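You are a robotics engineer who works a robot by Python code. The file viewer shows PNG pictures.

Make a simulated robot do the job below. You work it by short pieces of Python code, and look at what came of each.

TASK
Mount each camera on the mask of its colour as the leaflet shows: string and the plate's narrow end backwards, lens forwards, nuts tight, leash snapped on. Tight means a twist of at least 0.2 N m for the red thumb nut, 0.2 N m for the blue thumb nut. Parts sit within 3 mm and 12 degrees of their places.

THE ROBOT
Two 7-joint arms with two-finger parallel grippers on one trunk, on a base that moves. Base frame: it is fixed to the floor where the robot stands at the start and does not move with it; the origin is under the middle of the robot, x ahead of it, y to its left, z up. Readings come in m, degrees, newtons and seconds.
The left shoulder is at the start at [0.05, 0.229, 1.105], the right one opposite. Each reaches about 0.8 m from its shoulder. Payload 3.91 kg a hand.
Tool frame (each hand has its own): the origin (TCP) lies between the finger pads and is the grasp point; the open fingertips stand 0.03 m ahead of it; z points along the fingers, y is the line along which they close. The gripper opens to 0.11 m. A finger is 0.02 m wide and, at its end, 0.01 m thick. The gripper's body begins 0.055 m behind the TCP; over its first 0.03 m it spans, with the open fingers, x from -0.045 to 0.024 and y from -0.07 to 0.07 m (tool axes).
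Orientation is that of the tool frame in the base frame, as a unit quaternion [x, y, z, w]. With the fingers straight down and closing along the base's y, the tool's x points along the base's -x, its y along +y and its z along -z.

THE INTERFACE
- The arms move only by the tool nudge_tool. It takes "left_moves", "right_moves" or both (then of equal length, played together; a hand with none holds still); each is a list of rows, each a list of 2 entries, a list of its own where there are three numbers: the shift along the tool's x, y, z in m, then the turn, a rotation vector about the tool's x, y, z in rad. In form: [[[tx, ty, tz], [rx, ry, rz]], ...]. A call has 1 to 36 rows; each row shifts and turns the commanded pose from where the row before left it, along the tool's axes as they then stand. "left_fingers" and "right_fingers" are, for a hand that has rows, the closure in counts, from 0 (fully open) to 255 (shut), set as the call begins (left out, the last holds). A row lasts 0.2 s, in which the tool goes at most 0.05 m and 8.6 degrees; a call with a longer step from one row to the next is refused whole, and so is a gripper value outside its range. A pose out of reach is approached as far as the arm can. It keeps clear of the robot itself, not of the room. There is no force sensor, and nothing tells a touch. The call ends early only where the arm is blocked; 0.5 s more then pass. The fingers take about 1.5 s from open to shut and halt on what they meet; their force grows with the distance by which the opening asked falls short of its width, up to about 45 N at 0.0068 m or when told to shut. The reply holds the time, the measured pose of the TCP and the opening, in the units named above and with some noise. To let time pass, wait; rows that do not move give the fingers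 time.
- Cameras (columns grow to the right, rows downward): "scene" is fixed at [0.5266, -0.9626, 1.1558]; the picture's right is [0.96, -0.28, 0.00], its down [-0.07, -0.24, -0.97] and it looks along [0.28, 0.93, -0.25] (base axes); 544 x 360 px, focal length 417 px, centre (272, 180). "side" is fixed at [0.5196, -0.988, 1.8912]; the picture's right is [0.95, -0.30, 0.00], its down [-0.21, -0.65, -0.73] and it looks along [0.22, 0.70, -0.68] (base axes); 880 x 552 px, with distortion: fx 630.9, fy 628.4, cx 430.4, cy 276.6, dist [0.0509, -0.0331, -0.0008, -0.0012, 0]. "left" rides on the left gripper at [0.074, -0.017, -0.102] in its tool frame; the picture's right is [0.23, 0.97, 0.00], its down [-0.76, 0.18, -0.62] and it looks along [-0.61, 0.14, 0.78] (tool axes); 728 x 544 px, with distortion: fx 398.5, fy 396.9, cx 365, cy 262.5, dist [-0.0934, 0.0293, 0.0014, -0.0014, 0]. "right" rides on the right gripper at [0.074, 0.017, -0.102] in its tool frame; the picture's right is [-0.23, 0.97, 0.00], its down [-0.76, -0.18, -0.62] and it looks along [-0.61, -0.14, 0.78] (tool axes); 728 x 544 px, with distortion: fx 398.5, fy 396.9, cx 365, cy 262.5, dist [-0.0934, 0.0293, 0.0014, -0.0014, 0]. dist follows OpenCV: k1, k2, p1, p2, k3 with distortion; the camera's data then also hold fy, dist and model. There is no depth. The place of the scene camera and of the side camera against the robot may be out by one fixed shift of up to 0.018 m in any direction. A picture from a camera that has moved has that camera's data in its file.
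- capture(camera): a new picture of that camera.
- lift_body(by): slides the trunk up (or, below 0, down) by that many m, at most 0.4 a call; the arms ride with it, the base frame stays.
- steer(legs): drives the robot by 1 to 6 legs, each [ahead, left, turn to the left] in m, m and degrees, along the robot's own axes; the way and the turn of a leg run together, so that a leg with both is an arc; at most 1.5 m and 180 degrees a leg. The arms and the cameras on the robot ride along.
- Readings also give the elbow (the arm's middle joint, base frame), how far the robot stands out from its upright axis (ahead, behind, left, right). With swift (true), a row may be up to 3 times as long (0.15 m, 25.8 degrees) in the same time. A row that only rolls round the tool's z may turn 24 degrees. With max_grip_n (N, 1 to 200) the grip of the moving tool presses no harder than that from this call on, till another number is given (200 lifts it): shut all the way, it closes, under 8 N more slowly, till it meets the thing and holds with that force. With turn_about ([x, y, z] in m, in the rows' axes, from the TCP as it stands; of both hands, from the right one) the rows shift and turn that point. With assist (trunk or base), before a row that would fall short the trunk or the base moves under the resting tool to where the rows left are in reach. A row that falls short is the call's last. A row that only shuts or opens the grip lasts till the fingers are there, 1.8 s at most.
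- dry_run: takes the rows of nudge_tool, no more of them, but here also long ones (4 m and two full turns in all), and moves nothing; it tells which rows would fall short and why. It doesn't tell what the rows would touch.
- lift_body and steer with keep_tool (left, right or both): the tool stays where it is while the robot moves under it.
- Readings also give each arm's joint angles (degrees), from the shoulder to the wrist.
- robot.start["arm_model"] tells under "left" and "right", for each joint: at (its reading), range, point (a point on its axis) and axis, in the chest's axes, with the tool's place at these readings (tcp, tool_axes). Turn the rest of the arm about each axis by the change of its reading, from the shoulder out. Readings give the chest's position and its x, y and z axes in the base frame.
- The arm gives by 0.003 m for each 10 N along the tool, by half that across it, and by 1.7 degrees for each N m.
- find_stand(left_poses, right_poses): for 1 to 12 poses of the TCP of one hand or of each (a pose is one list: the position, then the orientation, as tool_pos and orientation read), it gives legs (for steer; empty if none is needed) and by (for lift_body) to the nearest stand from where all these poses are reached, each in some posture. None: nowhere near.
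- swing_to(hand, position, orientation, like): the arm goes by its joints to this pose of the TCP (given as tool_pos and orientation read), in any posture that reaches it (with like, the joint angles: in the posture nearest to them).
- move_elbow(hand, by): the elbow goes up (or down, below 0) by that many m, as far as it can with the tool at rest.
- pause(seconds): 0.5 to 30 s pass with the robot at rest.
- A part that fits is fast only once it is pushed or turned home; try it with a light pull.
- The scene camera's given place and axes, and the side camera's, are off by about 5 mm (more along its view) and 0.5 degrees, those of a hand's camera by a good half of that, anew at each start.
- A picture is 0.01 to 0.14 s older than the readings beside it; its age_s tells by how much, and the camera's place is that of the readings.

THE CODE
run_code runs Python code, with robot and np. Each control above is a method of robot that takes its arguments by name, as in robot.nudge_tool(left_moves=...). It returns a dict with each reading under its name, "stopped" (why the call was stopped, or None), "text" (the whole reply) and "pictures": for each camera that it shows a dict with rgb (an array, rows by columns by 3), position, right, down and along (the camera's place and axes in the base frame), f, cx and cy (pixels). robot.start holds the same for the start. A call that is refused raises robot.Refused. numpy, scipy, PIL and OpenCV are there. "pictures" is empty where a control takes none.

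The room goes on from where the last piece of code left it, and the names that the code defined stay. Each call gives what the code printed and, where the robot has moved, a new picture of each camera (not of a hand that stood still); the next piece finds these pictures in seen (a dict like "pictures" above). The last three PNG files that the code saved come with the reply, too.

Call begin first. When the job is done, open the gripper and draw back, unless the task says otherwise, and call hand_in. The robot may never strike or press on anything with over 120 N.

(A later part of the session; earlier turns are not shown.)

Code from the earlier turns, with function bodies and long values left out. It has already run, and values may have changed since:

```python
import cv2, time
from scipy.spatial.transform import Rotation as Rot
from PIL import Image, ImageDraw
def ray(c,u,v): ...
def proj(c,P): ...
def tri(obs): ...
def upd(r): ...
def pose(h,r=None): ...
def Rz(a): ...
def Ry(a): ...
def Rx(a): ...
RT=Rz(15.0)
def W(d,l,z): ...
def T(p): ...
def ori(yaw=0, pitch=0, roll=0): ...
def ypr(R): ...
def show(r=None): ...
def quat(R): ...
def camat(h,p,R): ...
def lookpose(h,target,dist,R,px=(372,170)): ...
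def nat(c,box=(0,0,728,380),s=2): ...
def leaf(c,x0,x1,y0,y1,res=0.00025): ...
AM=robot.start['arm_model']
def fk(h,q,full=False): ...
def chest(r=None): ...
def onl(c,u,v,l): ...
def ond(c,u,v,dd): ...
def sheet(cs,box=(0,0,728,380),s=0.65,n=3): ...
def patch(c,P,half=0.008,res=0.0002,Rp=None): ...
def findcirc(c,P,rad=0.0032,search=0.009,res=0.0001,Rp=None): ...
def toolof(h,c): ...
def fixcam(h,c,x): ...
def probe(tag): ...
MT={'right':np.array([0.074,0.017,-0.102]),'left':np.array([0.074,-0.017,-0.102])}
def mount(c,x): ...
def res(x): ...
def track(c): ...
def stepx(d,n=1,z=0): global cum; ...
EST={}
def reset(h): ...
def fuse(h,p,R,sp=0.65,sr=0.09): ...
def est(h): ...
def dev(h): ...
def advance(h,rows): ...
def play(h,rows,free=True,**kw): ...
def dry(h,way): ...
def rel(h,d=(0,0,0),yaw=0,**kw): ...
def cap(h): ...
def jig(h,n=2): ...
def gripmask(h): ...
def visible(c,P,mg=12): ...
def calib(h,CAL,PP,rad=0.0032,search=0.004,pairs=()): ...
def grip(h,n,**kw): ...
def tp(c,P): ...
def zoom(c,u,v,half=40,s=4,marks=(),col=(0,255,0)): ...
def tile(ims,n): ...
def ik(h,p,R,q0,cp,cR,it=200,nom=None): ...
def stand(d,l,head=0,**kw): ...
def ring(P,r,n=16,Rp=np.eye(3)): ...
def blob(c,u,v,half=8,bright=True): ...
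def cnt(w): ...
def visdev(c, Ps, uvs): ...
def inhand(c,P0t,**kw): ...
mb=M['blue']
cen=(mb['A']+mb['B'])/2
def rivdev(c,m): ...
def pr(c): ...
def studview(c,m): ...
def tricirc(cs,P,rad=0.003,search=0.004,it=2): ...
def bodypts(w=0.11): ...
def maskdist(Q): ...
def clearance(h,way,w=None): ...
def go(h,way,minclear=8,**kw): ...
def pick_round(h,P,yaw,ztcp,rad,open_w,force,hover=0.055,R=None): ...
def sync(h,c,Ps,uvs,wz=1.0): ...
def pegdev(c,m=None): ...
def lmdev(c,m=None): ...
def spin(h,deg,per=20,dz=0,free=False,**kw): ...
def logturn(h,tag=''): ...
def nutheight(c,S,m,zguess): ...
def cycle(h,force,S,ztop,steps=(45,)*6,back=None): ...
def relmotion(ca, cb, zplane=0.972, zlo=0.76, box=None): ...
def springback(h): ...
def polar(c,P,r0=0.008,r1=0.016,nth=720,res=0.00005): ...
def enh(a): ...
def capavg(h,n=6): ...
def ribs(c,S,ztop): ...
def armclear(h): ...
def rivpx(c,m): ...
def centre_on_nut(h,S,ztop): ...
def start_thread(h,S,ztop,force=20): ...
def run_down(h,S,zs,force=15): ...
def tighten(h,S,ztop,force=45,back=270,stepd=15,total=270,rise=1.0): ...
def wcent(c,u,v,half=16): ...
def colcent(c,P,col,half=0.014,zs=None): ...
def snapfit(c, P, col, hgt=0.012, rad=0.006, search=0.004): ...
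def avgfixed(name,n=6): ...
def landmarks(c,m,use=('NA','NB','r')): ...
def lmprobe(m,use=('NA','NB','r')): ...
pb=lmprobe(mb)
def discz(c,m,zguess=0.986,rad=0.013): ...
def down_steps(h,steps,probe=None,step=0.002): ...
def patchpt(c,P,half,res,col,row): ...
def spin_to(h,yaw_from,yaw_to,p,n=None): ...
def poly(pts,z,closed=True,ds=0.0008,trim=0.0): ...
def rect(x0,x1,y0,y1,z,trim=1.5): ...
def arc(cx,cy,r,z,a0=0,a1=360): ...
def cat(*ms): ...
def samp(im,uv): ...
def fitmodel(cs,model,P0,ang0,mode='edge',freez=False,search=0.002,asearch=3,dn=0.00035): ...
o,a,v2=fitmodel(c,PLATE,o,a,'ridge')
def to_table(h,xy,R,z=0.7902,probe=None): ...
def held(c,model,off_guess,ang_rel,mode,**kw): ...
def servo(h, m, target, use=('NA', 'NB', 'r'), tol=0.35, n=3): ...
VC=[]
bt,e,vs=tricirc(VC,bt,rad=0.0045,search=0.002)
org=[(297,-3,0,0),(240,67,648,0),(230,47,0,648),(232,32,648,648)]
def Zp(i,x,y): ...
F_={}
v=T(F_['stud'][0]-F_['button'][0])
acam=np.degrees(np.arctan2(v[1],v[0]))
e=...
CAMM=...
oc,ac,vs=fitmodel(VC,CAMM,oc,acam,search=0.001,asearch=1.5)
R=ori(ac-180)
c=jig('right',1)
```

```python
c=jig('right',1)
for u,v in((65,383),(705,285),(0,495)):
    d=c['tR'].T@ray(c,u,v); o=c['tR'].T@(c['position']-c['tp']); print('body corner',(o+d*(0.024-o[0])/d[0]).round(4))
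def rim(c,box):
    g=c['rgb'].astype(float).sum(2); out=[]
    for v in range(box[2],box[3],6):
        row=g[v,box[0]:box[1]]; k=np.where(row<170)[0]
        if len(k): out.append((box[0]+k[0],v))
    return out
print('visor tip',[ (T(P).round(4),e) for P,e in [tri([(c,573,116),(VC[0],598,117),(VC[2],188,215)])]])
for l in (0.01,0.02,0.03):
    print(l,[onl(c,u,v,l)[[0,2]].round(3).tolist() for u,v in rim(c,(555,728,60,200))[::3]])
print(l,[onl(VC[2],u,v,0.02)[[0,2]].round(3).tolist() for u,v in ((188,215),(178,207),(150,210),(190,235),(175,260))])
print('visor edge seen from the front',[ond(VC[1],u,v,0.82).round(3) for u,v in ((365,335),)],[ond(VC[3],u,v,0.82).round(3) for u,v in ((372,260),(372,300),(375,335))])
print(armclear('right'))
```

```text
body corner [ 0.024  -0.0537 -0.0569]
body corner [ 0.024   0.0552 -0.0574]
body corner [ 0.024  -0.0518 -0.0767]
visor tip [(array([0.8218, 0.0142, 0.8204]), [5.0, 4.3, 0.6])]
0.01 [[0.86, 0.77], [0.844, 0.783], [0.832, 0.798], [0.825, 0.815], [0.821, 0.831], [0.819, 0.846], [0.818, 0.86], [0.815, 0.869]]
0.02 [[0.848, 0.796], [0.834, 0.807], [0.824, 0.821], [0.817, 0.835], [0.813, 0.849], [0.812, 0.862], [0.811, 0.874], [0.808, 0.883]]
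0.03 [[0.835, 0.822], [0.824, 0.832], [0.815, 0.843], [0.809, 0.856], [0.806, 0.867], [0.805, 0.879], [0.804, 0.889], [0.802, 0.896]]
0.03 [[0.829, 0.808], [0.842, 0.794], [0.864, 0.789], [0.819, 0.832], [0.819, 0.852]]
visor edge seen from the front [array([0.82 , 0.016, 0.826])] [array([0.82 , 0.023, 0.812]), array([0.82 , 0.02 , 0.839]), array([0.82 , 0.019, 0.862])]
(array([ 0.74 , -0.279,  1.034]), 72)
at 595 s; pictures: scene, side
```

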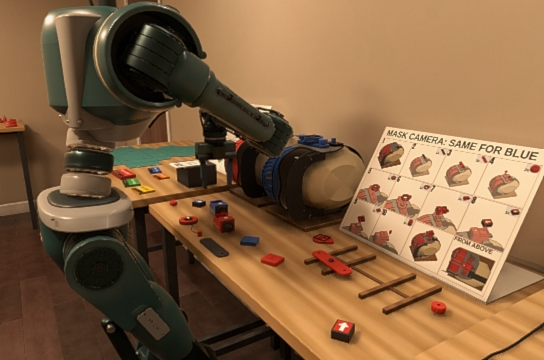

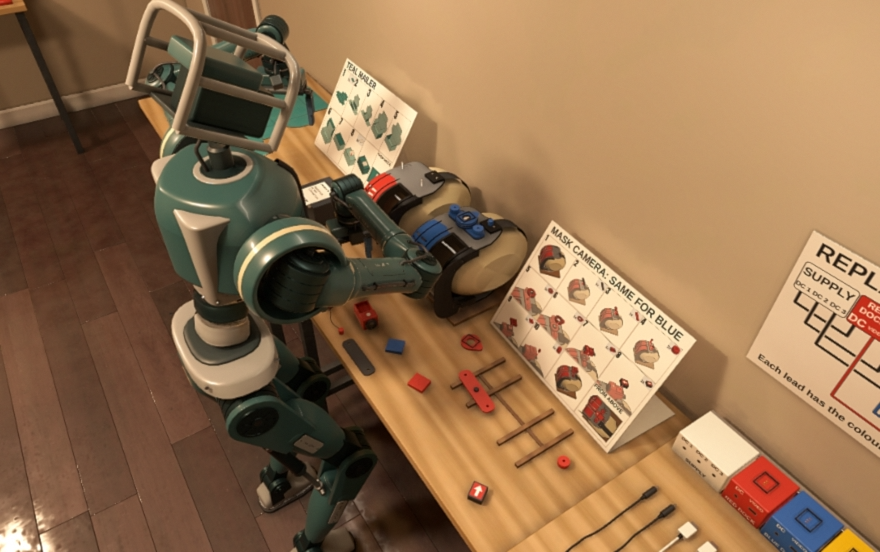

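```python
BP=bodypts(); BP[:,1]=np.where(np.abs(BP[:,1])>0.069,np.sign(BP[:,1])*0.057,BP[:,1])
r=upd(robot.move_elbow(hand='right',by=0.07)); reset('right'); print(armclear('right')); grip('right',cnt(0.056)); jig('right',1)
go('right',(np.r_[oc[:2],0.835],R),step=0.015); c=jig('right',1); print(armclear('right'))
oc,ac,v2=fitmodel(c,CAMM,oc,ac,search=0.0015,asearch=1.5); print(T(oc),ac); tile(vs[:2]+v2,3).save('a.png')
R=ori(ac-180); go('right',(np.r_[oc[:2],0.800],R),step=0.008); print(armclear('right')); c=jig('right',1)
oc,ac,v2=fitmodel(c,CAMM,oc,ac,search=0.0015,asearch=1.5); e=1000*T(oc-c['tp']); print(e,ac)
```

```text
(array([ 0.771, -0.276,  1.103]), 111)
right cmd [739.4  19.  834.8] [-98.61  -0.06  -0.02] dev [ 0.4  0.9 -0.6] [0.2  0.02 0.1 ] w 0.0557 q [70, -7, -102, 87, -110, 80, 17]
(array([ 0.764, -0.274,  1.084]), 87)
[0.7409 0.0182 0.76  ] 80.60940319266115
right cmd [741.   18.2 800.2] [-99.41  -0.01   0.01] dev [0.2 0.3 0.8] [ 0.05 -0.08 -0.08] w 0.0557 q [66, -8, -105, 83, -112, 77, 16]
(array([ 0.757, -0.272,  1.067]), 61)
[  0.4584   0.3654 -40.3812] 80.74148716870725
at 602 s; pictures: scene, right, side, a.png
```

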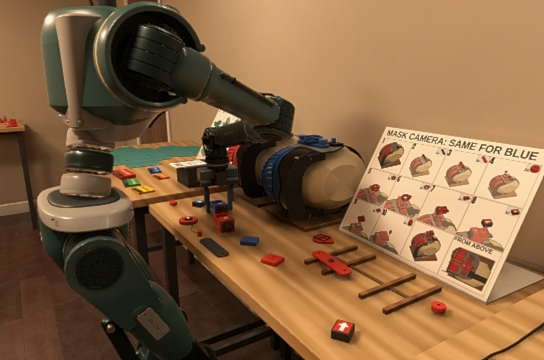

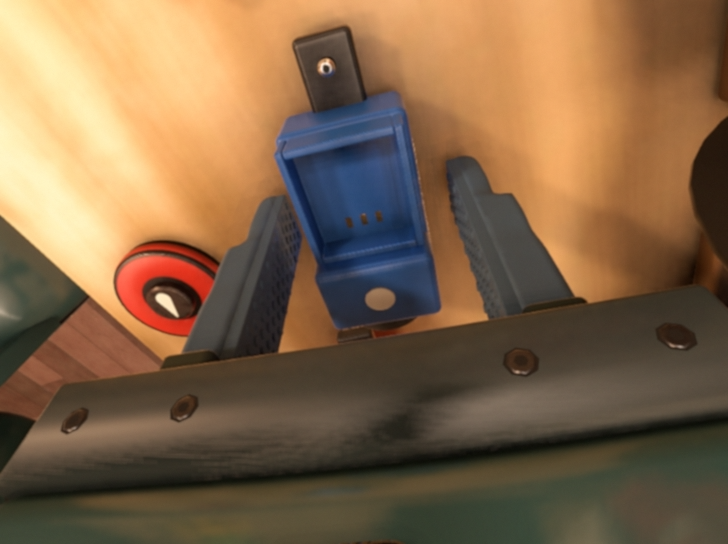

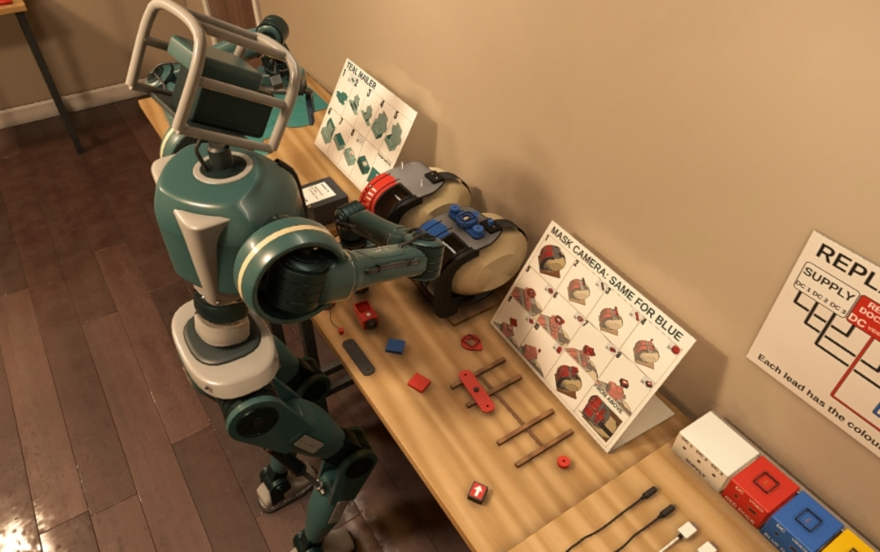

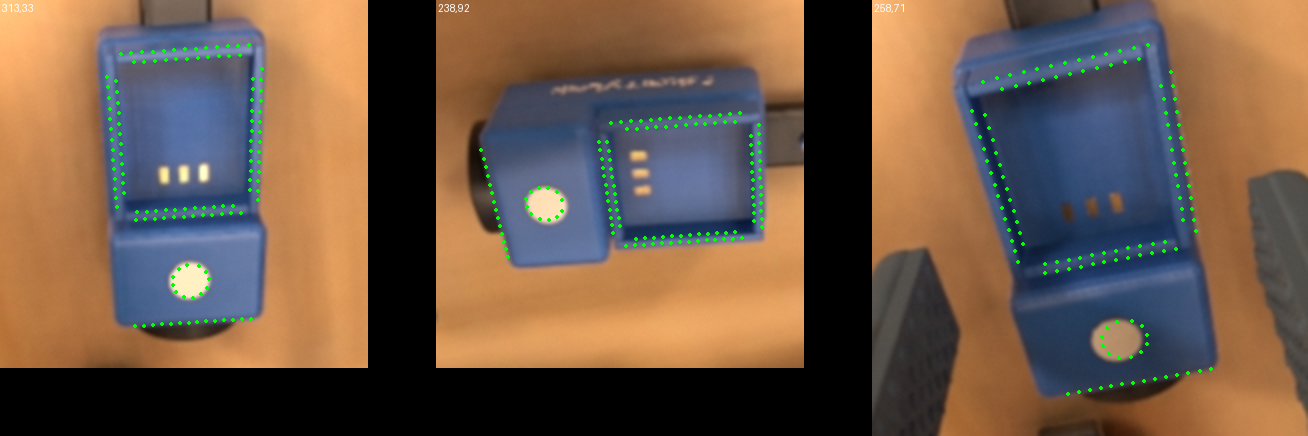

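```python
def campose(c,o,a,sr=0.003):
    Rm=RT@Rz(a); b,s1,v1=findcirc(c,o+Rm@np.array([-0.0212,0,0.0409]),rad=0.005,search=sr)
    s,s2,v2=findcirc(c,o+Rm@np.array([0.0482,0,0.0152]),rad=0.0024,search=sr)
    v=T(s-b); a2=np.degrees(np.arctan2(v[1],v[0])); a2=a+(a2-a+180)%360-180; L=np.hypot(v[0],v[1])
    o2=b+RT@Rz(a2)@np.array([0.0212+(L-0.0694)/2,0,-0.0409]); return o2,a2,round(1000*L,1),[Image.fromarray(v1),Image.fromarray(v2)]
oc,ac,L_,vs=campose(c,oc,ac); e=1000*T(oc-c['tp']); print(e,ac,L_)
go('right',(np.r_[oc[:2],0.800],ori(ac-180)),check=False)
print(grip('right',255,max_grip_n=35))
rel('right',(0,0,6),step=0.003,quiet=True); rel('right',(-15,0,50),step=0.015); c=cap('right')
def camheld(c,zoff=0.040,ar=180):
    y=ypr(c['tR'])[0]; o,a,L,vs=campose(c,c['tp']-[0,0,zoff],y+ar); t=c['tR'].T@(o-c['tp']); print('in hand',(1000*t).round(2),round(a-y,2),'L',L); return t,a-y,vs
tc,ar,vs2=camheld(c); tile(vs+vs2,4).save('a.png')
```

```text
[ -1.4806   0.7241 -40.3812] 80.8426456896355 70.3
right cmd [739.7  19.  799.9] [-99.14  -0.02   0.  ] dev [ 0.4  0.3 -0.3] [ 0.14 -0.03  0.14] w 0.0557 q [66, -8, -105, 83, -112, 77, 16]
0.0399
right cmd [724.7  19.2 856.2] [-99.1   -0.06   0.02] dev [0.6 0.8 0.7] [ 0.1  -0.01  0.1 ] w 0.0399 q [71, -7, -101, 91, -109, 82, 21]
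in hand [-0.22 -0.08 40.  ] 179.96 L 70.2
at 606 s; pictures: scene, right, side, a.png
```

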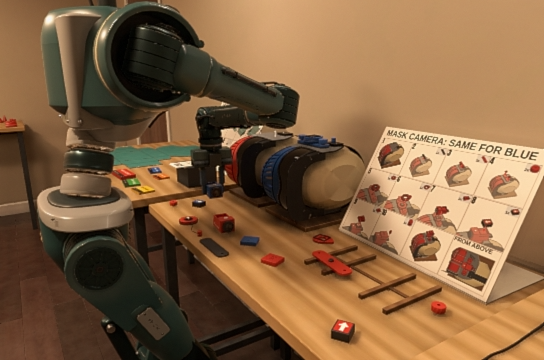

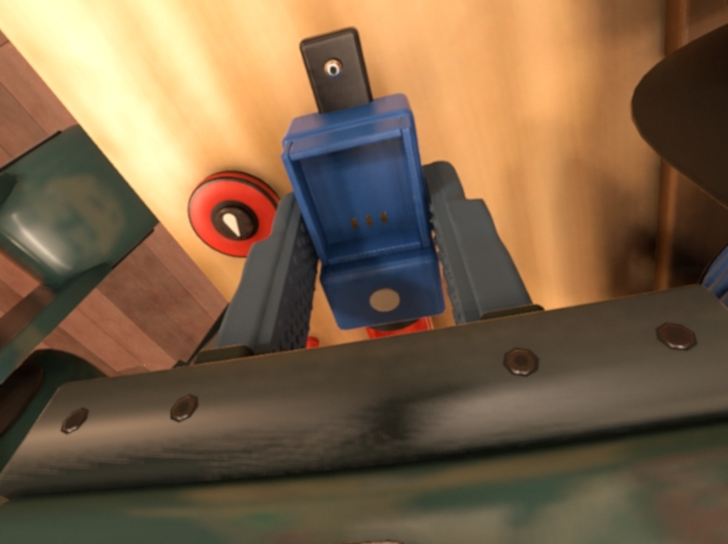

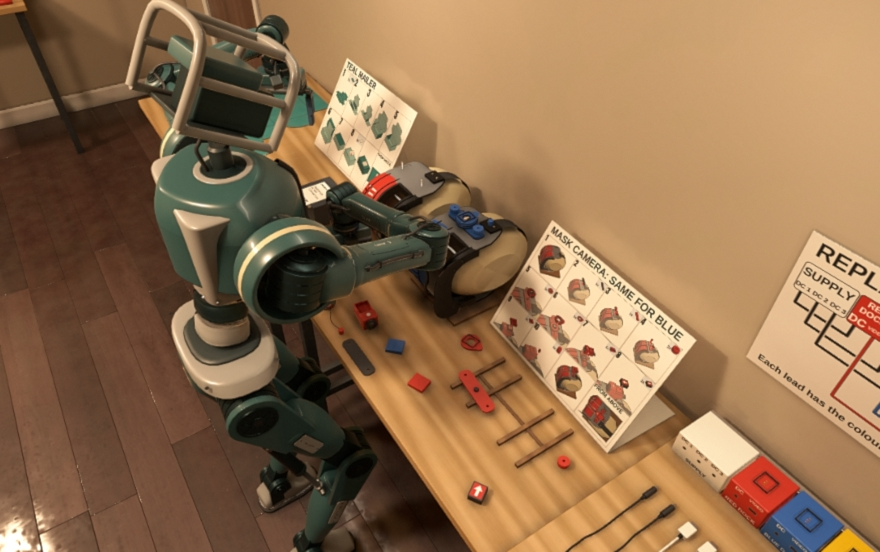

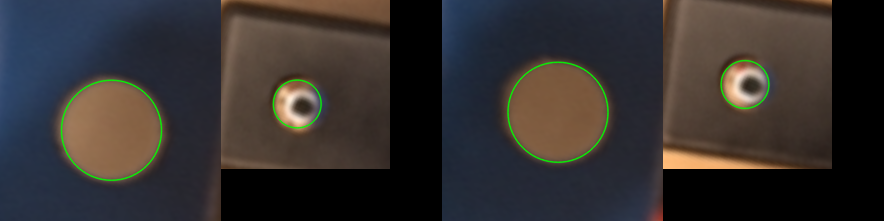

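```python
def viewpose(h,campos,target,roll,px=(365,150)):
    c=camat(h,np.zeros(3),np.eye(3)); dt=ray(c,*px); dw=(target-campos)/np.linalg.norm(target-campos)
    def frame(a,b): b=b-a*(a@b); b/=np.linalg.norm(b); return np.stack([a,b,np.cross(a,b)],1)
    Ft=frame(dt,np.array([1.,0,0])); Fw=frame(dw,np.array([0,0,1.]))   # roll 0: camera above the fingers
    R=Rot.from_rotvec(dw*np.radians(roll)).as_matrix()@Fw@Ft.T
    return campos-R@MT[h],R
def search_view(h,campos,target,rolls=range(-180,180,30)):
    cp,cR=chest(); lo,hi=np.array(AM[h]['range']).T
    for roll in rolls:
        p,R=viewpose(h,campos,target,roll); best=None
        for q5 in(-120,-60,0,60):
            for q7 in(-90,0,90):
                q,e=ik(h,p,R,[90,50,-70,90,q5,50,q7],cp,cR,80)
                mg=np.minimum(q-lo,hi-q).min()
                if e<1e-3 and(best is None or mg>best[0]): best=(mg,q)
        B_=BP*([1,1,1] if h=='right' else [1,-1,1]); F=np.array([[0,s*0.07,z] for s in(-1,1) for z in(0.03,-0.05)])
        print(roll,T(p).round(3),'z',T(R[:,2]).round(2),'clear',round(1000*maskdist((p+np.r_[B_,F]@R.T)@RT).min()),None if best is None else(round(best[0]),best[1].round()))
search_view('left',W(0.90,0.14,1.10),W(0.968,-0.135,1.01)); show()
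```

```text
-180 [0.938 0.019 1.091] z [ 0.09 -0.77 -0.64] clear 97 (42, array([ 97.,  51., -97.,  94., -47.,  53., 130.]))
-150 [0.922 0.015 1.091] z [ 0.29 -0.72 -0.63] clear 94 (36, array([ 107.,   55., -108.,  108.,  -58.,   36.,  116.]))
-120 [0.908 0.014 1.083] z [ 0.46 -0.71 -0.53] clear 59 (25, array([ 85.,  62., -85., 119., -92.,  33., 113.]))
-90 [0.9   0.016 1.07 ] z [ 0.57 -0.74 -0.37] clear 32 (20, array([ 106.,   63., -120.,  124.,   34.,   -8.,  -42.]))
-60 [0.899 0.021 1.055] z [ 0.58 -0.8  -0.18] clear 24 (22, array([ 77.,  67., -97., 122., -68.,  -3.,  20.]))
-30 [0.906 0.027 1.041] z [ 0.49 -0.87 -0.02] clear 15 (32, array([ 53.,  64., -74., 112.,  14.,  16., -98.]))
0 [0.919 0.033 1.034] z [ 0.33 -0.94  0.08] clear 12 (45, array([  53.,   59.,  -73.,   99.,    5.,   36., -118.]))
30 [0.934 0.037 1.034] z [ 0.14 -0.99  0.07] clear 5 (56, array([  35.,   43.,  -37.,   85.,  -36.,   59., -116.]))
60 [0.948 0.038 1.042] z [-0.04 -1.   -0.03] clear 1 (34, array([  44.,   37.,  -37.,   74.,  -43.,   75., -138.]))
90 [0.957 0.035 1.056] z [-0.14 -0.97 -0.19] clear 12 (11, array([  53.,   34.,  -39.,   69.,  -51.,   84., -161.]))
120 [0.958 0.03  1.071] z [-0.16 -0.91 -0.38] clear 30 (24, array([ 101.,   40., -119.,   72.,   -2.,   68.,  148.]))
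150 [0.951 0.024 1.084] z [-0.07 -0.84 -0.54] clear 63 (34, array([ 100.,   45., -107.,   81.,  -24.,   61.,  138.]))
left T [0.7136 0.279  1.1494] ypr [52.41 -0.13  0.22] w 0.1099 q [119.3, 89.5, -87.6, 124.6, -70.3, 115.7, -88.3]
right T [0.7253 0.0201 0.8569] ypr [-99.    -0.16   0.01] w 0.0399 q [71.4, -7.1, -100.6, 91.4, -108.9, 82.5, 20.7]
base T [ 0.4266 -0.1062] head 15.4 chest [ 0.4285 -0.1042  1.1935] t 606.4
at 606 s; pictures: none, as the robot has not moved
```

```python
_play=play
def play(h,rows,free=True,**kw):
    r=None
    for i in range(0,len(rows),36):
        rr=rows[i:i+36]; r=upd(robot.nudge_tool(**{h+'_moves':rr},**kw))
        if r.get('stopped'): reset(h); break
        L,A=advance(h,rr); dp,dr=dev(h)
        if np.linalg.norm(dp)>14 or np.linalg.norm(dr)>3.5:
            print('FELL SHORT',dp.round(1),dr.round(1),r['text'][:300]); reset(h); raise RuntimeError('stopped short')
        EST[h]['free']=free; EST[h]['fresh']=free and (L>0.0012 or A>1)
        if EST[h]['fresh'] and i+36>=len(rows): fuse(h,*pose(h))
    return r
reset('left')
Rc=ori(0.5-ar)
go('right',[(W(0.73,0.0,0.98),ori(-100)),(W(0.78,-0.12,1.10),ori(-130)),(np.r_[cen[:2],1.13],Rc)],step=0.03)
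pv,Rv=viewpose('left',W(0.90,0.14,1.11),W(0.968,-0.135,1.04),-180); print(T(pv),ypr(Rv))
way=[(W(0.78,0.22,1.12),ori(60))]+[(W(0.80,0.18,1.12),ori(y)) for y in(120,180,230)]+[(W(0.84,0.12,1.13),ori(265,25)),(pv+W(-0.02,0.05,0.02),Rv),(pv,Rv)]
go('left',way); cl=cap('left'); nat(cl,(150,0,580,330),3).save('a.png')
```

```text
right cmd [ 967.2 -133.9 1130.2] [-179.7    -0.05    0.44] dev [-0.1  0.1  0. ] [-0.03 -0.   -0.02] w 0.0399 q [102, 9, -85, 62, -83, 102, 54]
[0.9377 0.0186 1.1095] [-76.1109  54.1094  -5.3293]
left cmd [ 937.8   18.2 1109. ] [-76.22  54.2   -5.26] dev [ 0. -0. -0.] [-0. -0. -0.] w 0.1099 q [99, 52, -96, 94, -42, 52, 128]
at 619 s; pictures: scene, right, left, side, a.png
```

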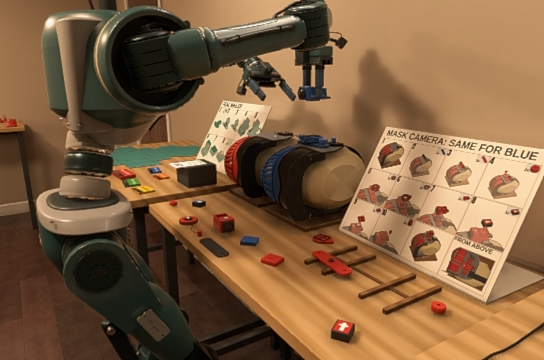

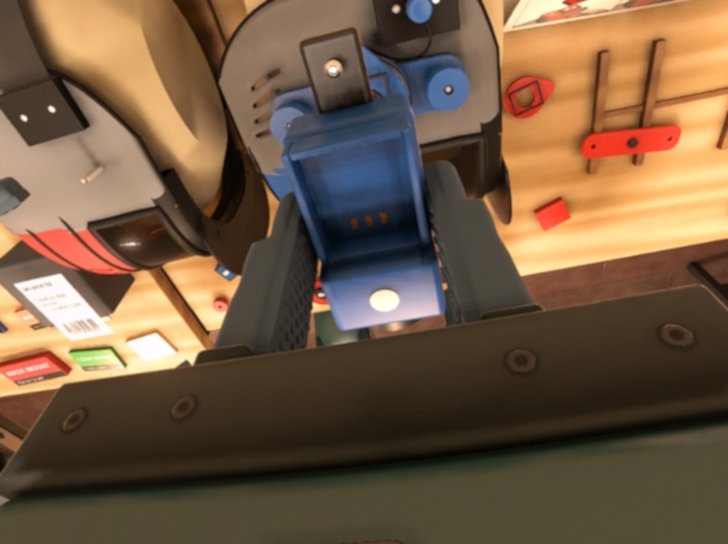

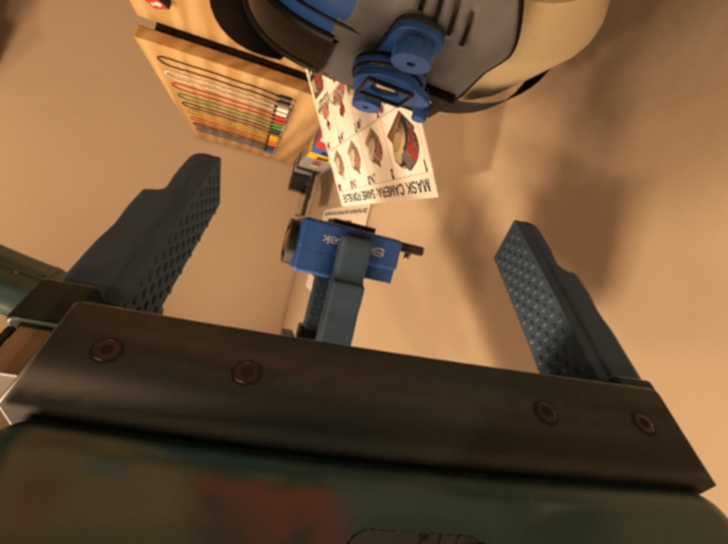

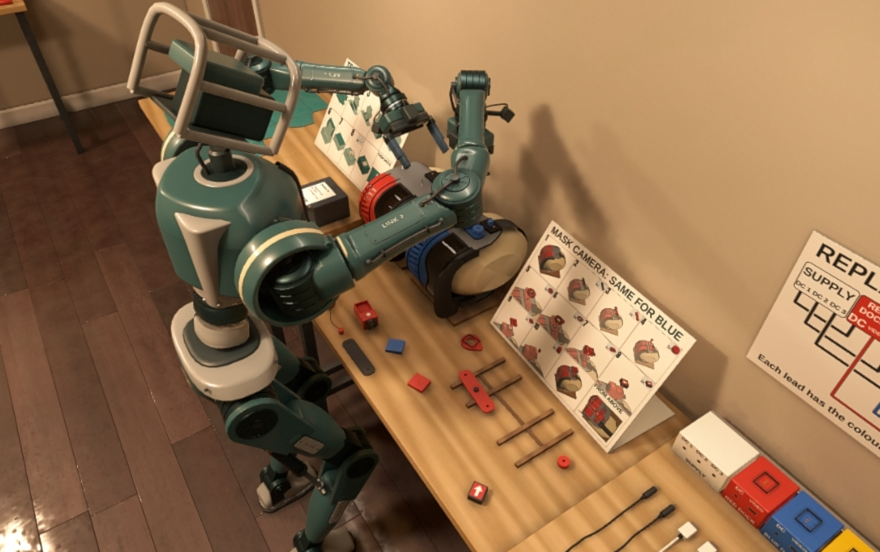

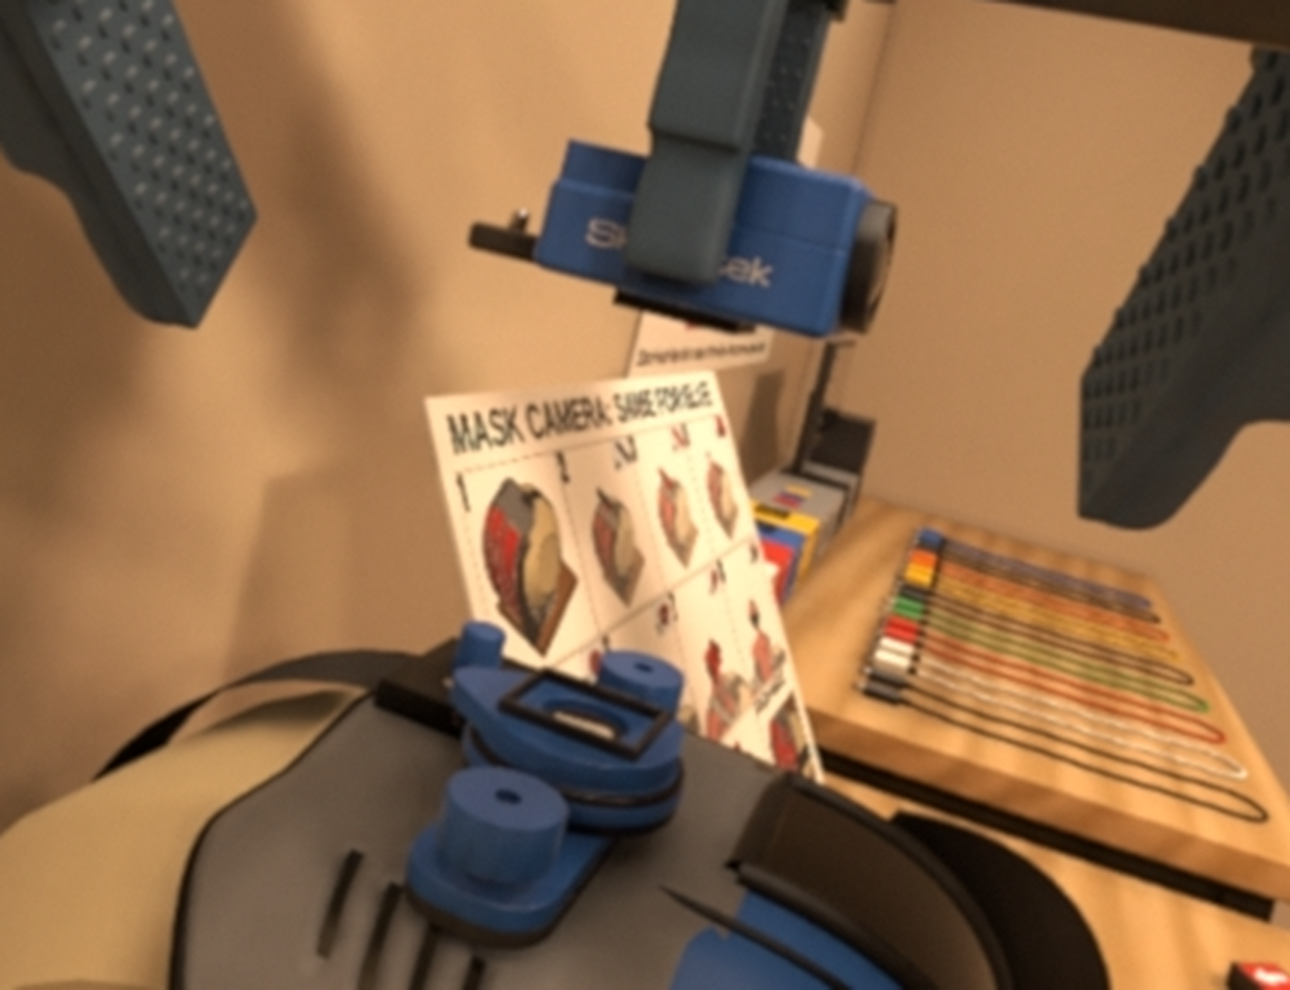

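```python
def sideview(c,P,hw=0.06,hh=0.035,res=0.0001,ax=None):
    ax=-RT[:,0] if ax is None else ax
    X,Y=np.meshgrid(np.arange(-hw,hw,res),np.arange(hh,-hh,-res)); Q=np.array(P)+X[...,None]*ax+Y[...,None]*np.array([0,0,1.])
    uv=proj(c,Q.reshape(-1,3)).reshape(X.shape+(2,)).astype(np.float32); im=Image.fromarray(cv2.remap(c['rgb'],uv[...,0],uv[...,1],cv2.INTER_CUBIC).clip(0,255).astype(np.uint8)); d=ImageDraw.Draw(im)
    for x in np.arange(-hw,hw,0.005): q=(x+hw)/res; d.line([(q,0),(q,8)],fill='yellow'); 
    for x in np.arange(-hw,hw,0.01): d.text(((x+hw)/res-6,10),'%d'%round(-1000*x),fill='yellow')
    for y in np.arange(-hh,hh,0.005): q=(hh-y)/res; d.line([(0,q),(8,q)],fill='yellow'); d.text((10,q-5),'%d'%round(1000*y),fill='yellow')
    return im
cl=capavg('left'); pr_=est('right')[0]
tile([sideview(cl,pr_+W(0,0.020,-0.030),hh=0.02),sideview(cl,pr_+W(0,0.012,-0.030),hh=0.02)],1).save('a.png')
```

```text
at 619 s; pictures: a.png
```

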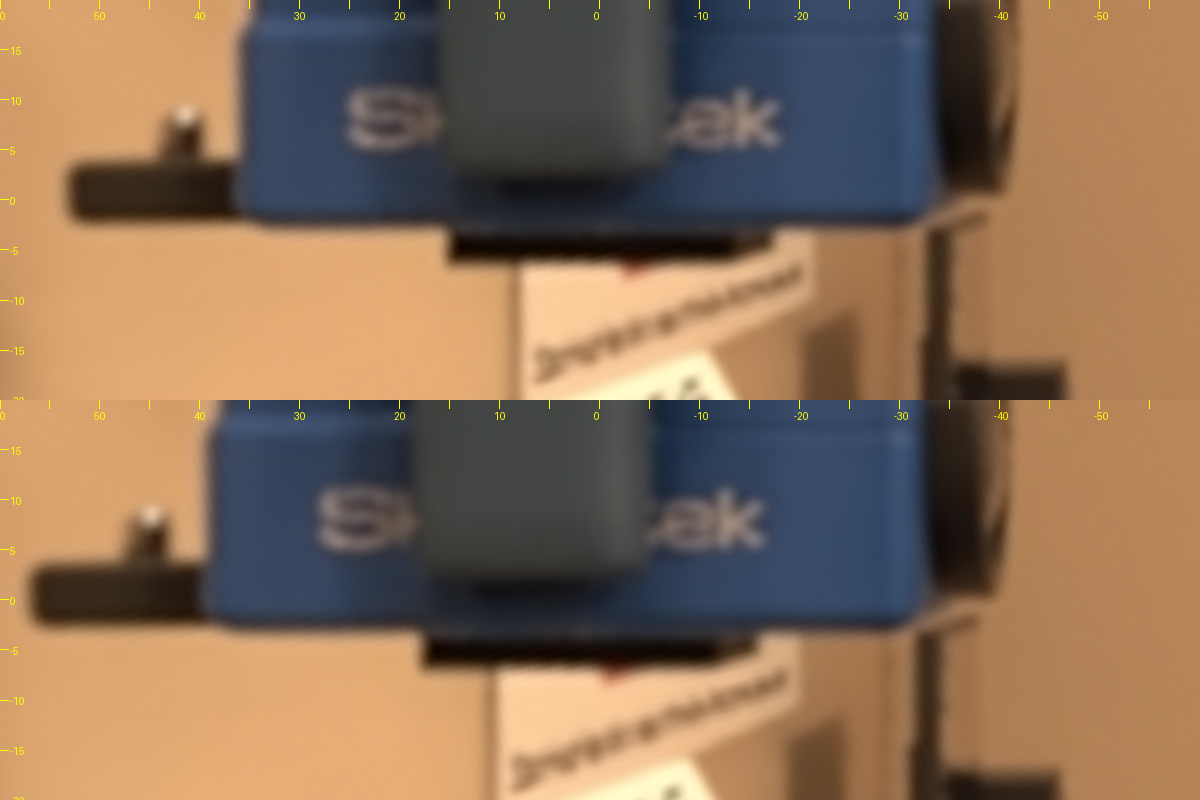

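```python
pv,Rv=viewpose('left',W(0.968,0.115,1.065),W(0.968,-0.135,1.0),-175,(365,140)); print(T(pv),ypr(Rv))
go('left',(pv,Rv)); jig('left',1)
op,ap=mb['plate']; TG=np.r_[op[:2],0]-np.r_[(Rc@tc)[:2],0]+W(-0.0006,0,0)
go('right',(TG+[0,0,1.05],Rc),step=0.02); go('right',(TG+[0,0,1.039],Rc),step=0.005); c=jig('right',1); print(pb(c))
cl=capavg('left'); sideview(cl,np.r_[cen[:2],0.998]+W(0,0.013,0),hw=0.065,hh=0.03).save('a.png')
```

```text
[ 0.9732 -0.012   1.0665] [-98.0505  54.3949   3.3566]
left cmd [ 972.7  -12.1 1067.1] [-98.    54.45   3.25] dev [-0.7 -0.   0.9] [-0.06  0.09 -0.04] w 0.1099 q [90, 39, -92, 76, -39, 63, 106]
right cmd [ 968.8 -135.8 1049.1] [-179.22    0.17   -0.15] dev [ 0.6  0.2 -0.8] [0.12 0.14 0.2 ] w 0.0399 q [95, 11, -88, 67, -87, 95, 55]
right cmd [ 968.4 -135.6 1038.5] [-179.51    0.07   -0.09] dev [ 0.3  0.7 -0.8] [ 0.16  0.13 -0.09] w 0.0399 q [94, 12, -88, 68, -87, 94, 56]
('true', [0.8, -1.0, 1039.3], 4, 0.6)
at 625 s; pictures: scene, right, left, side, a.png
```

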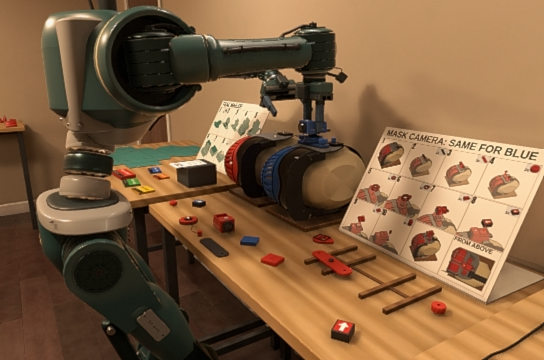

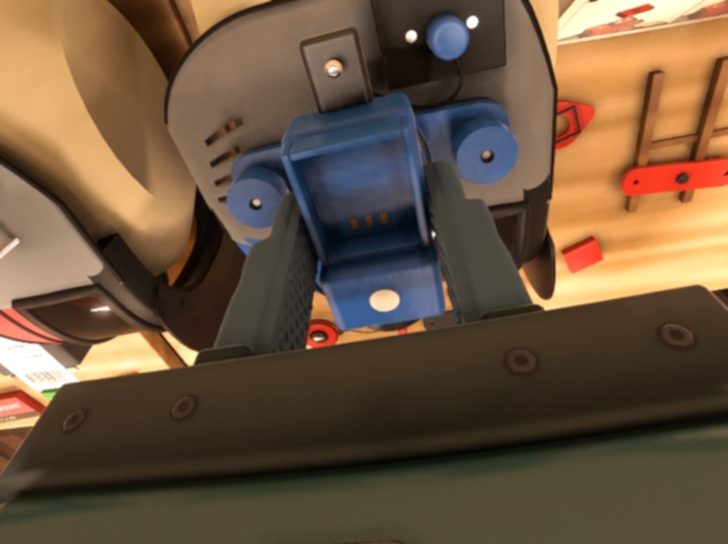

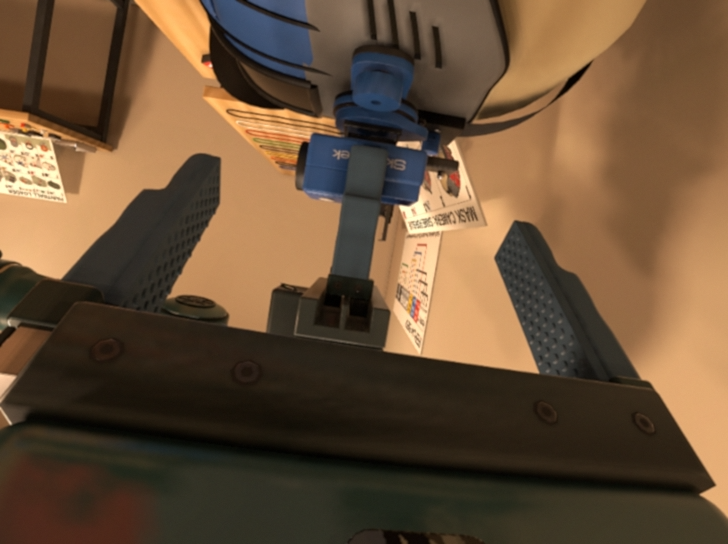

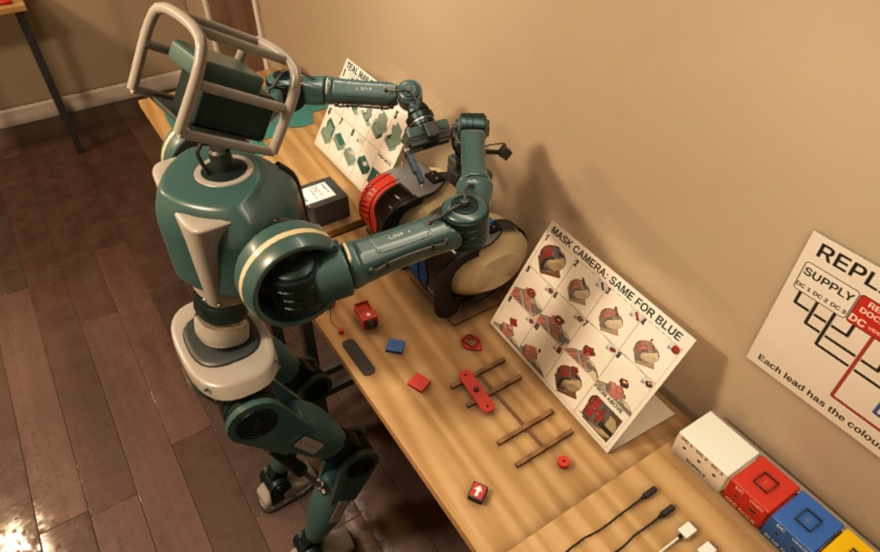

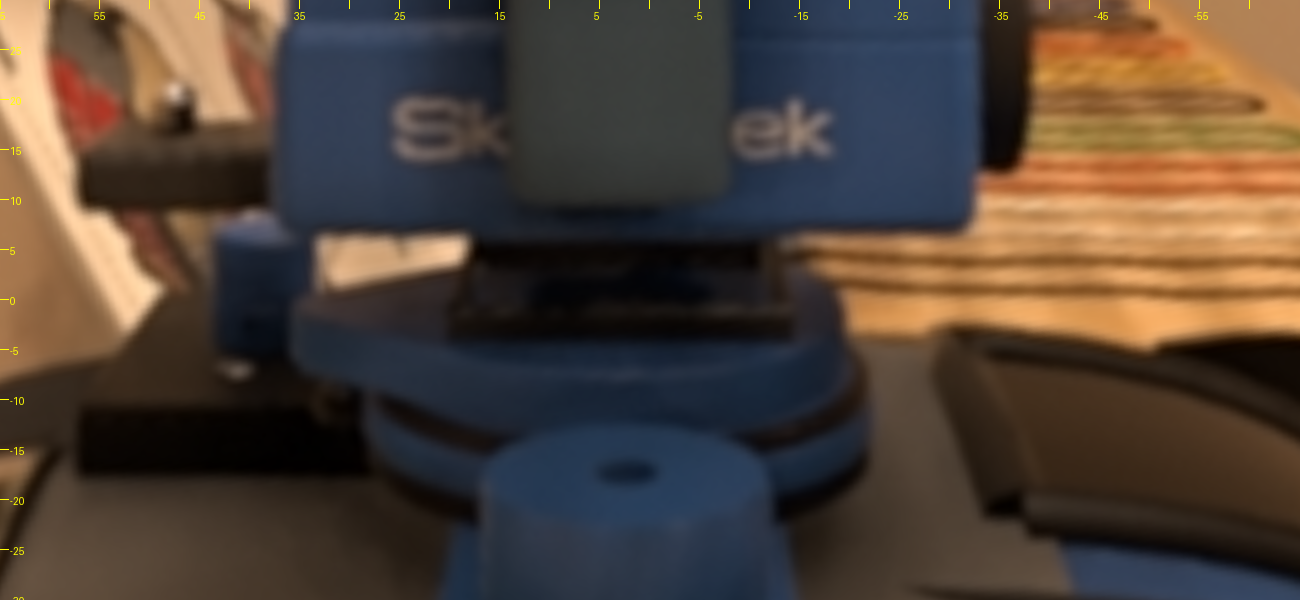

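```python
c=servo('right',mb,np.r_[cen[:2],0]+W(0.001,-0.0006,1.0365))
c=down_steps('right',[2,1.5,1.5,1.5,1.5,1.5],pb)
cl=capavg('left'); sideview(cl,np.r_[cen[:2],0.998]+W(0,0.013,0),hw=0.065,hh=0.022).save('a.png')
```

```text
servo err [ 0.18  0.41 -2.82] 4 0.5
servo err [ 0.07  0.38 -0.2 ] 4 0.5
servo err [ 0.15  0.4  -0.25] 4 0.5
z 1033.9 dev [0.5 0.8 1.5] rot [ 0.08  0.08 -0.01] w 0.0399 ('true', [1.6, -0.3, 1035.4], 4, 0.5)
z 1032.4 dev [ 0.3 -0.   1.3] rot [-0.04  0.09 -0.01] w 0.0399 ('true', [1.1, -0.1, 1034.7], 4, 0.5)
z 1030.9 dev [-0.1 -0.6  0.9] rot [-0.02  0.2  -0.01] w 0.0399 ('true', [1.0, -0.4, 1032.3], 4, 0.6)
z 1029.4 dev [0.1 0.2 2.6] rot [-0.05 -0.02 -0.01] w 0.0399 ('true', [0.8, -0.3, 1032.3], 4, 0.5)
z 1027.9 dev [-0.7 -0.6  4.4] rot [-0.17 -0.01 -0.01] w 0.0399 ('true', [0.3, -0.3, 1032.6], 4, 0.5)
z 1026.4 dev [-0.8 -0.6  5.9] rot [-0.18 -0.12 -0.01] w 0.0399 ('true', [0.2, -0.3, 1032.6], 4, 0.5)
at 630 s; pictures: scene, right, side, a.png
```

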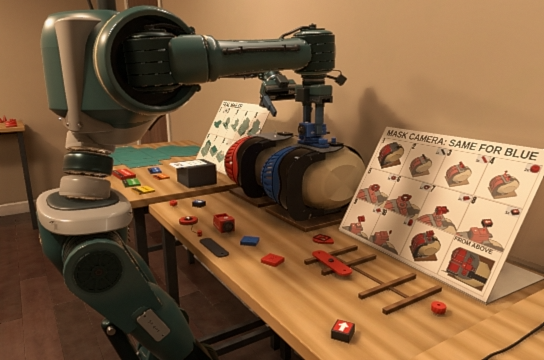

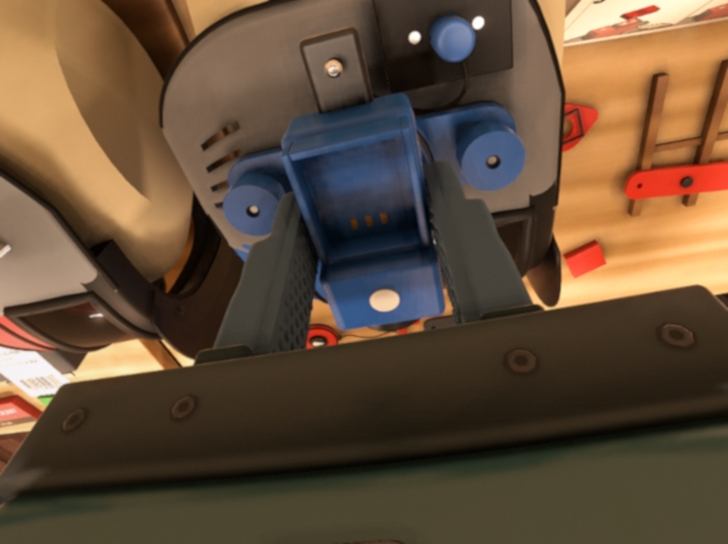

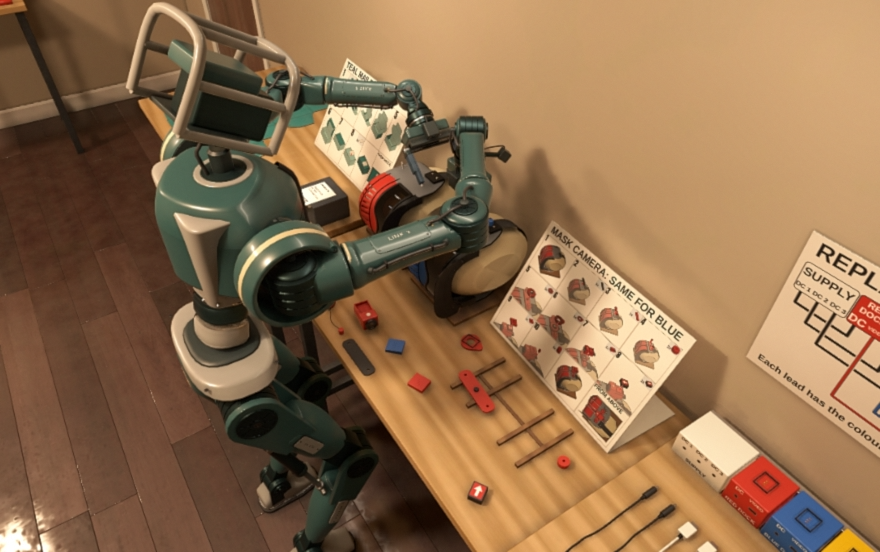

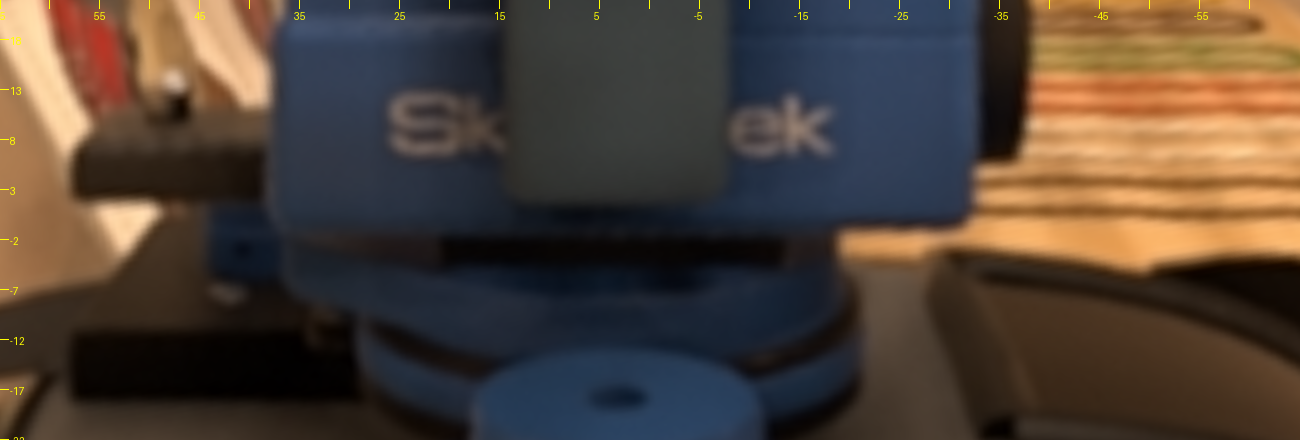

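```python
c=down_steps('right',[-5.5,-1.5,-1.5,-1],pb)
t_,a_,vs=camheld(c)
```

```text
z 1031.9 dev [-0.6 -0.6  0.4] rot [-0.17 -0.01 -0.01] w 0.0399 ('true', [0.3, -0.3, 1032.6], 4, 0.5)
z 1033.4 dev [-0.6 -0.4 -1.6] rot [-0.27  0.12  0.1 ] w 0.0399 ('true', [0.3, -0.4, 1032.5], 4, 0.5)
z 1034.9 dev [-0.7 -0.5 -3.1] rot [-0.17 -0.01  0.1 ] w 0.0399 ('true', [0.3, -0.4, 1032.5], 4, 0.5)
z 1035.9 dev [-0.8  0.8  0.1] rot [ 0.03 -0.26 -0.01] w 0.0399 ('true', [0.1, -0.1, 1037.0], 4, 0.5)
in hand [-0.32  0.17 40.  ] 179.73 L 70.1
at 633 s; pictures: scene, right, side
```

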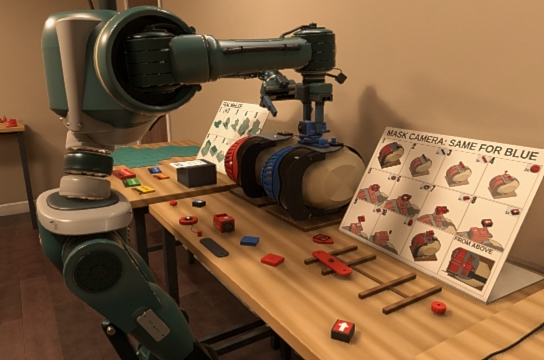

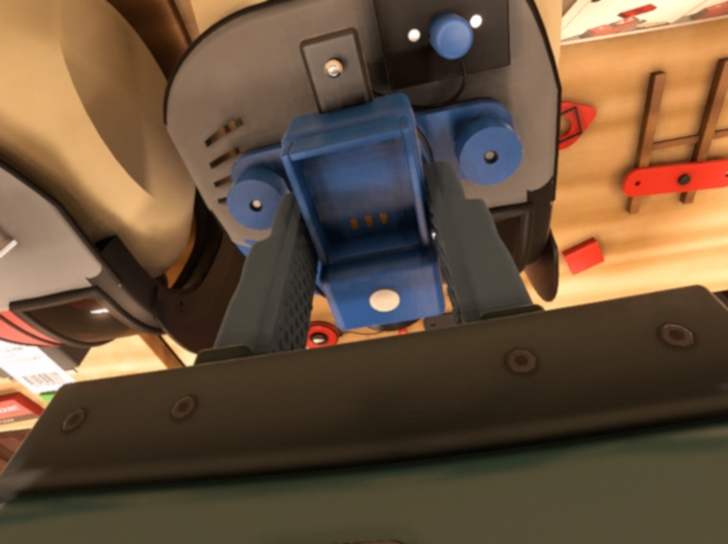

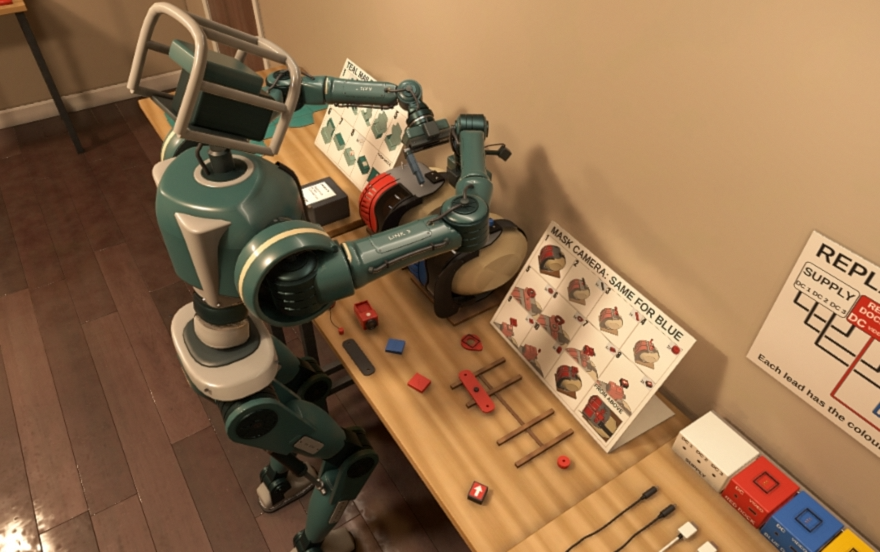

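```python
cl=capavg('left'); sideview(cl,np.r_[cen[:2],0.993]+W(0,0.013,0),hw=0.065,hh=0.025).save('a.png')
```

```text
at 633 s; pictures: a.png
```

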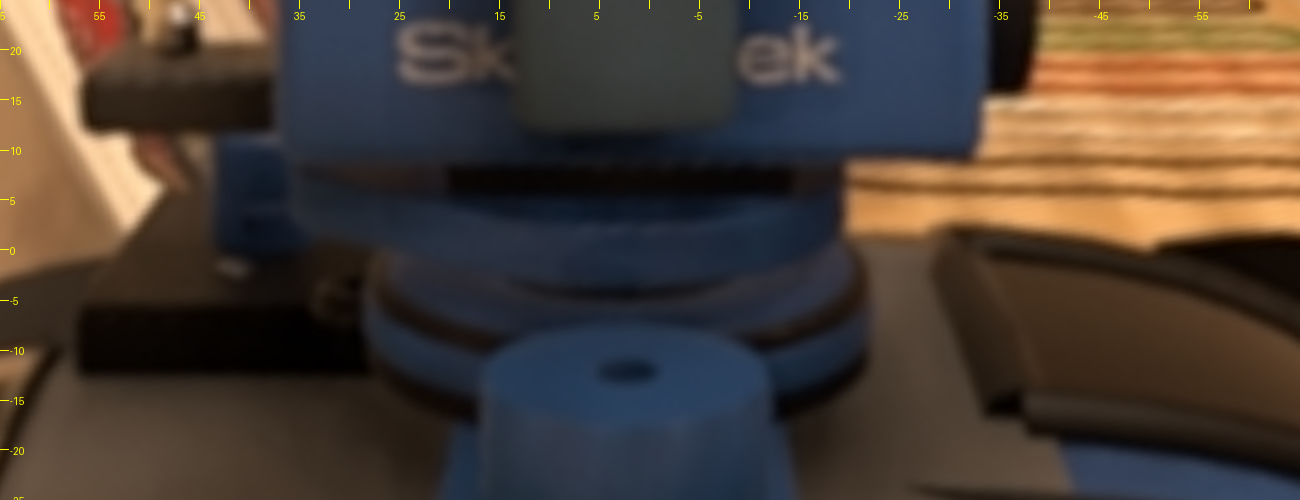

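```python
c=down_steps('right',[2,2,2,2,1.5,-5.5,-1.5],pb)
cl=capavg('left'); sideview(cl,np.r_[cen[:2],0.993]+W(0,0.013,0),hw=0.065,hh=0.025).save('a.png')
```

```text
z 1033.9 dev [-0.7  0.2  0.6] rot [ 0.03 -0.26 -0.01] w 0.0399 ('true', [0.1, -0.1, 1035.3], 4, 0.4)
z 1031.9 dev [-0.6 -0.   0.7] rot [-0.08 -0.25 -0.01] w 0.0399 ('true', [0.3, -0.1, 1032.9], 4, 0.5)
z 1029.9 dev [-0.6  0.1  2.1] rot [-0.08 -0.25 -0.01] w 0.0399 ('true', [0.2, 0.0, 1032.1], 4, 0.5)
z 1027.9 dev [-1.5  0.3  4. ] rot [-0.1  -0.36 -0.01] w 0.0399 ('true', [0.2, 0.0, 1032.1], 4, 0.5)
z 1026.4 dev [-1.5  0.3  5.5] rot [-0.1  -0.36 -0.01] w 0.0399 ('true', [0.2, 0.0, 1032.1], 4, 0.7)
z 1031.9 dev [-1.3  0.4  0.1] rot [-0.08 -0.25 -0.01] w 0.0399 ('true', [0.3, 0.1, 1032.2], 4, 0.6)
z 1033.4 dev [-0.3  0.1  0.5] rot [ 0.05 -0.15 -0.01] w 0.0399 ('true', [0.4, 0.0, 1033.6], 4, 0.5)
at 637 s; pictures: scene, right, side, a.png
```

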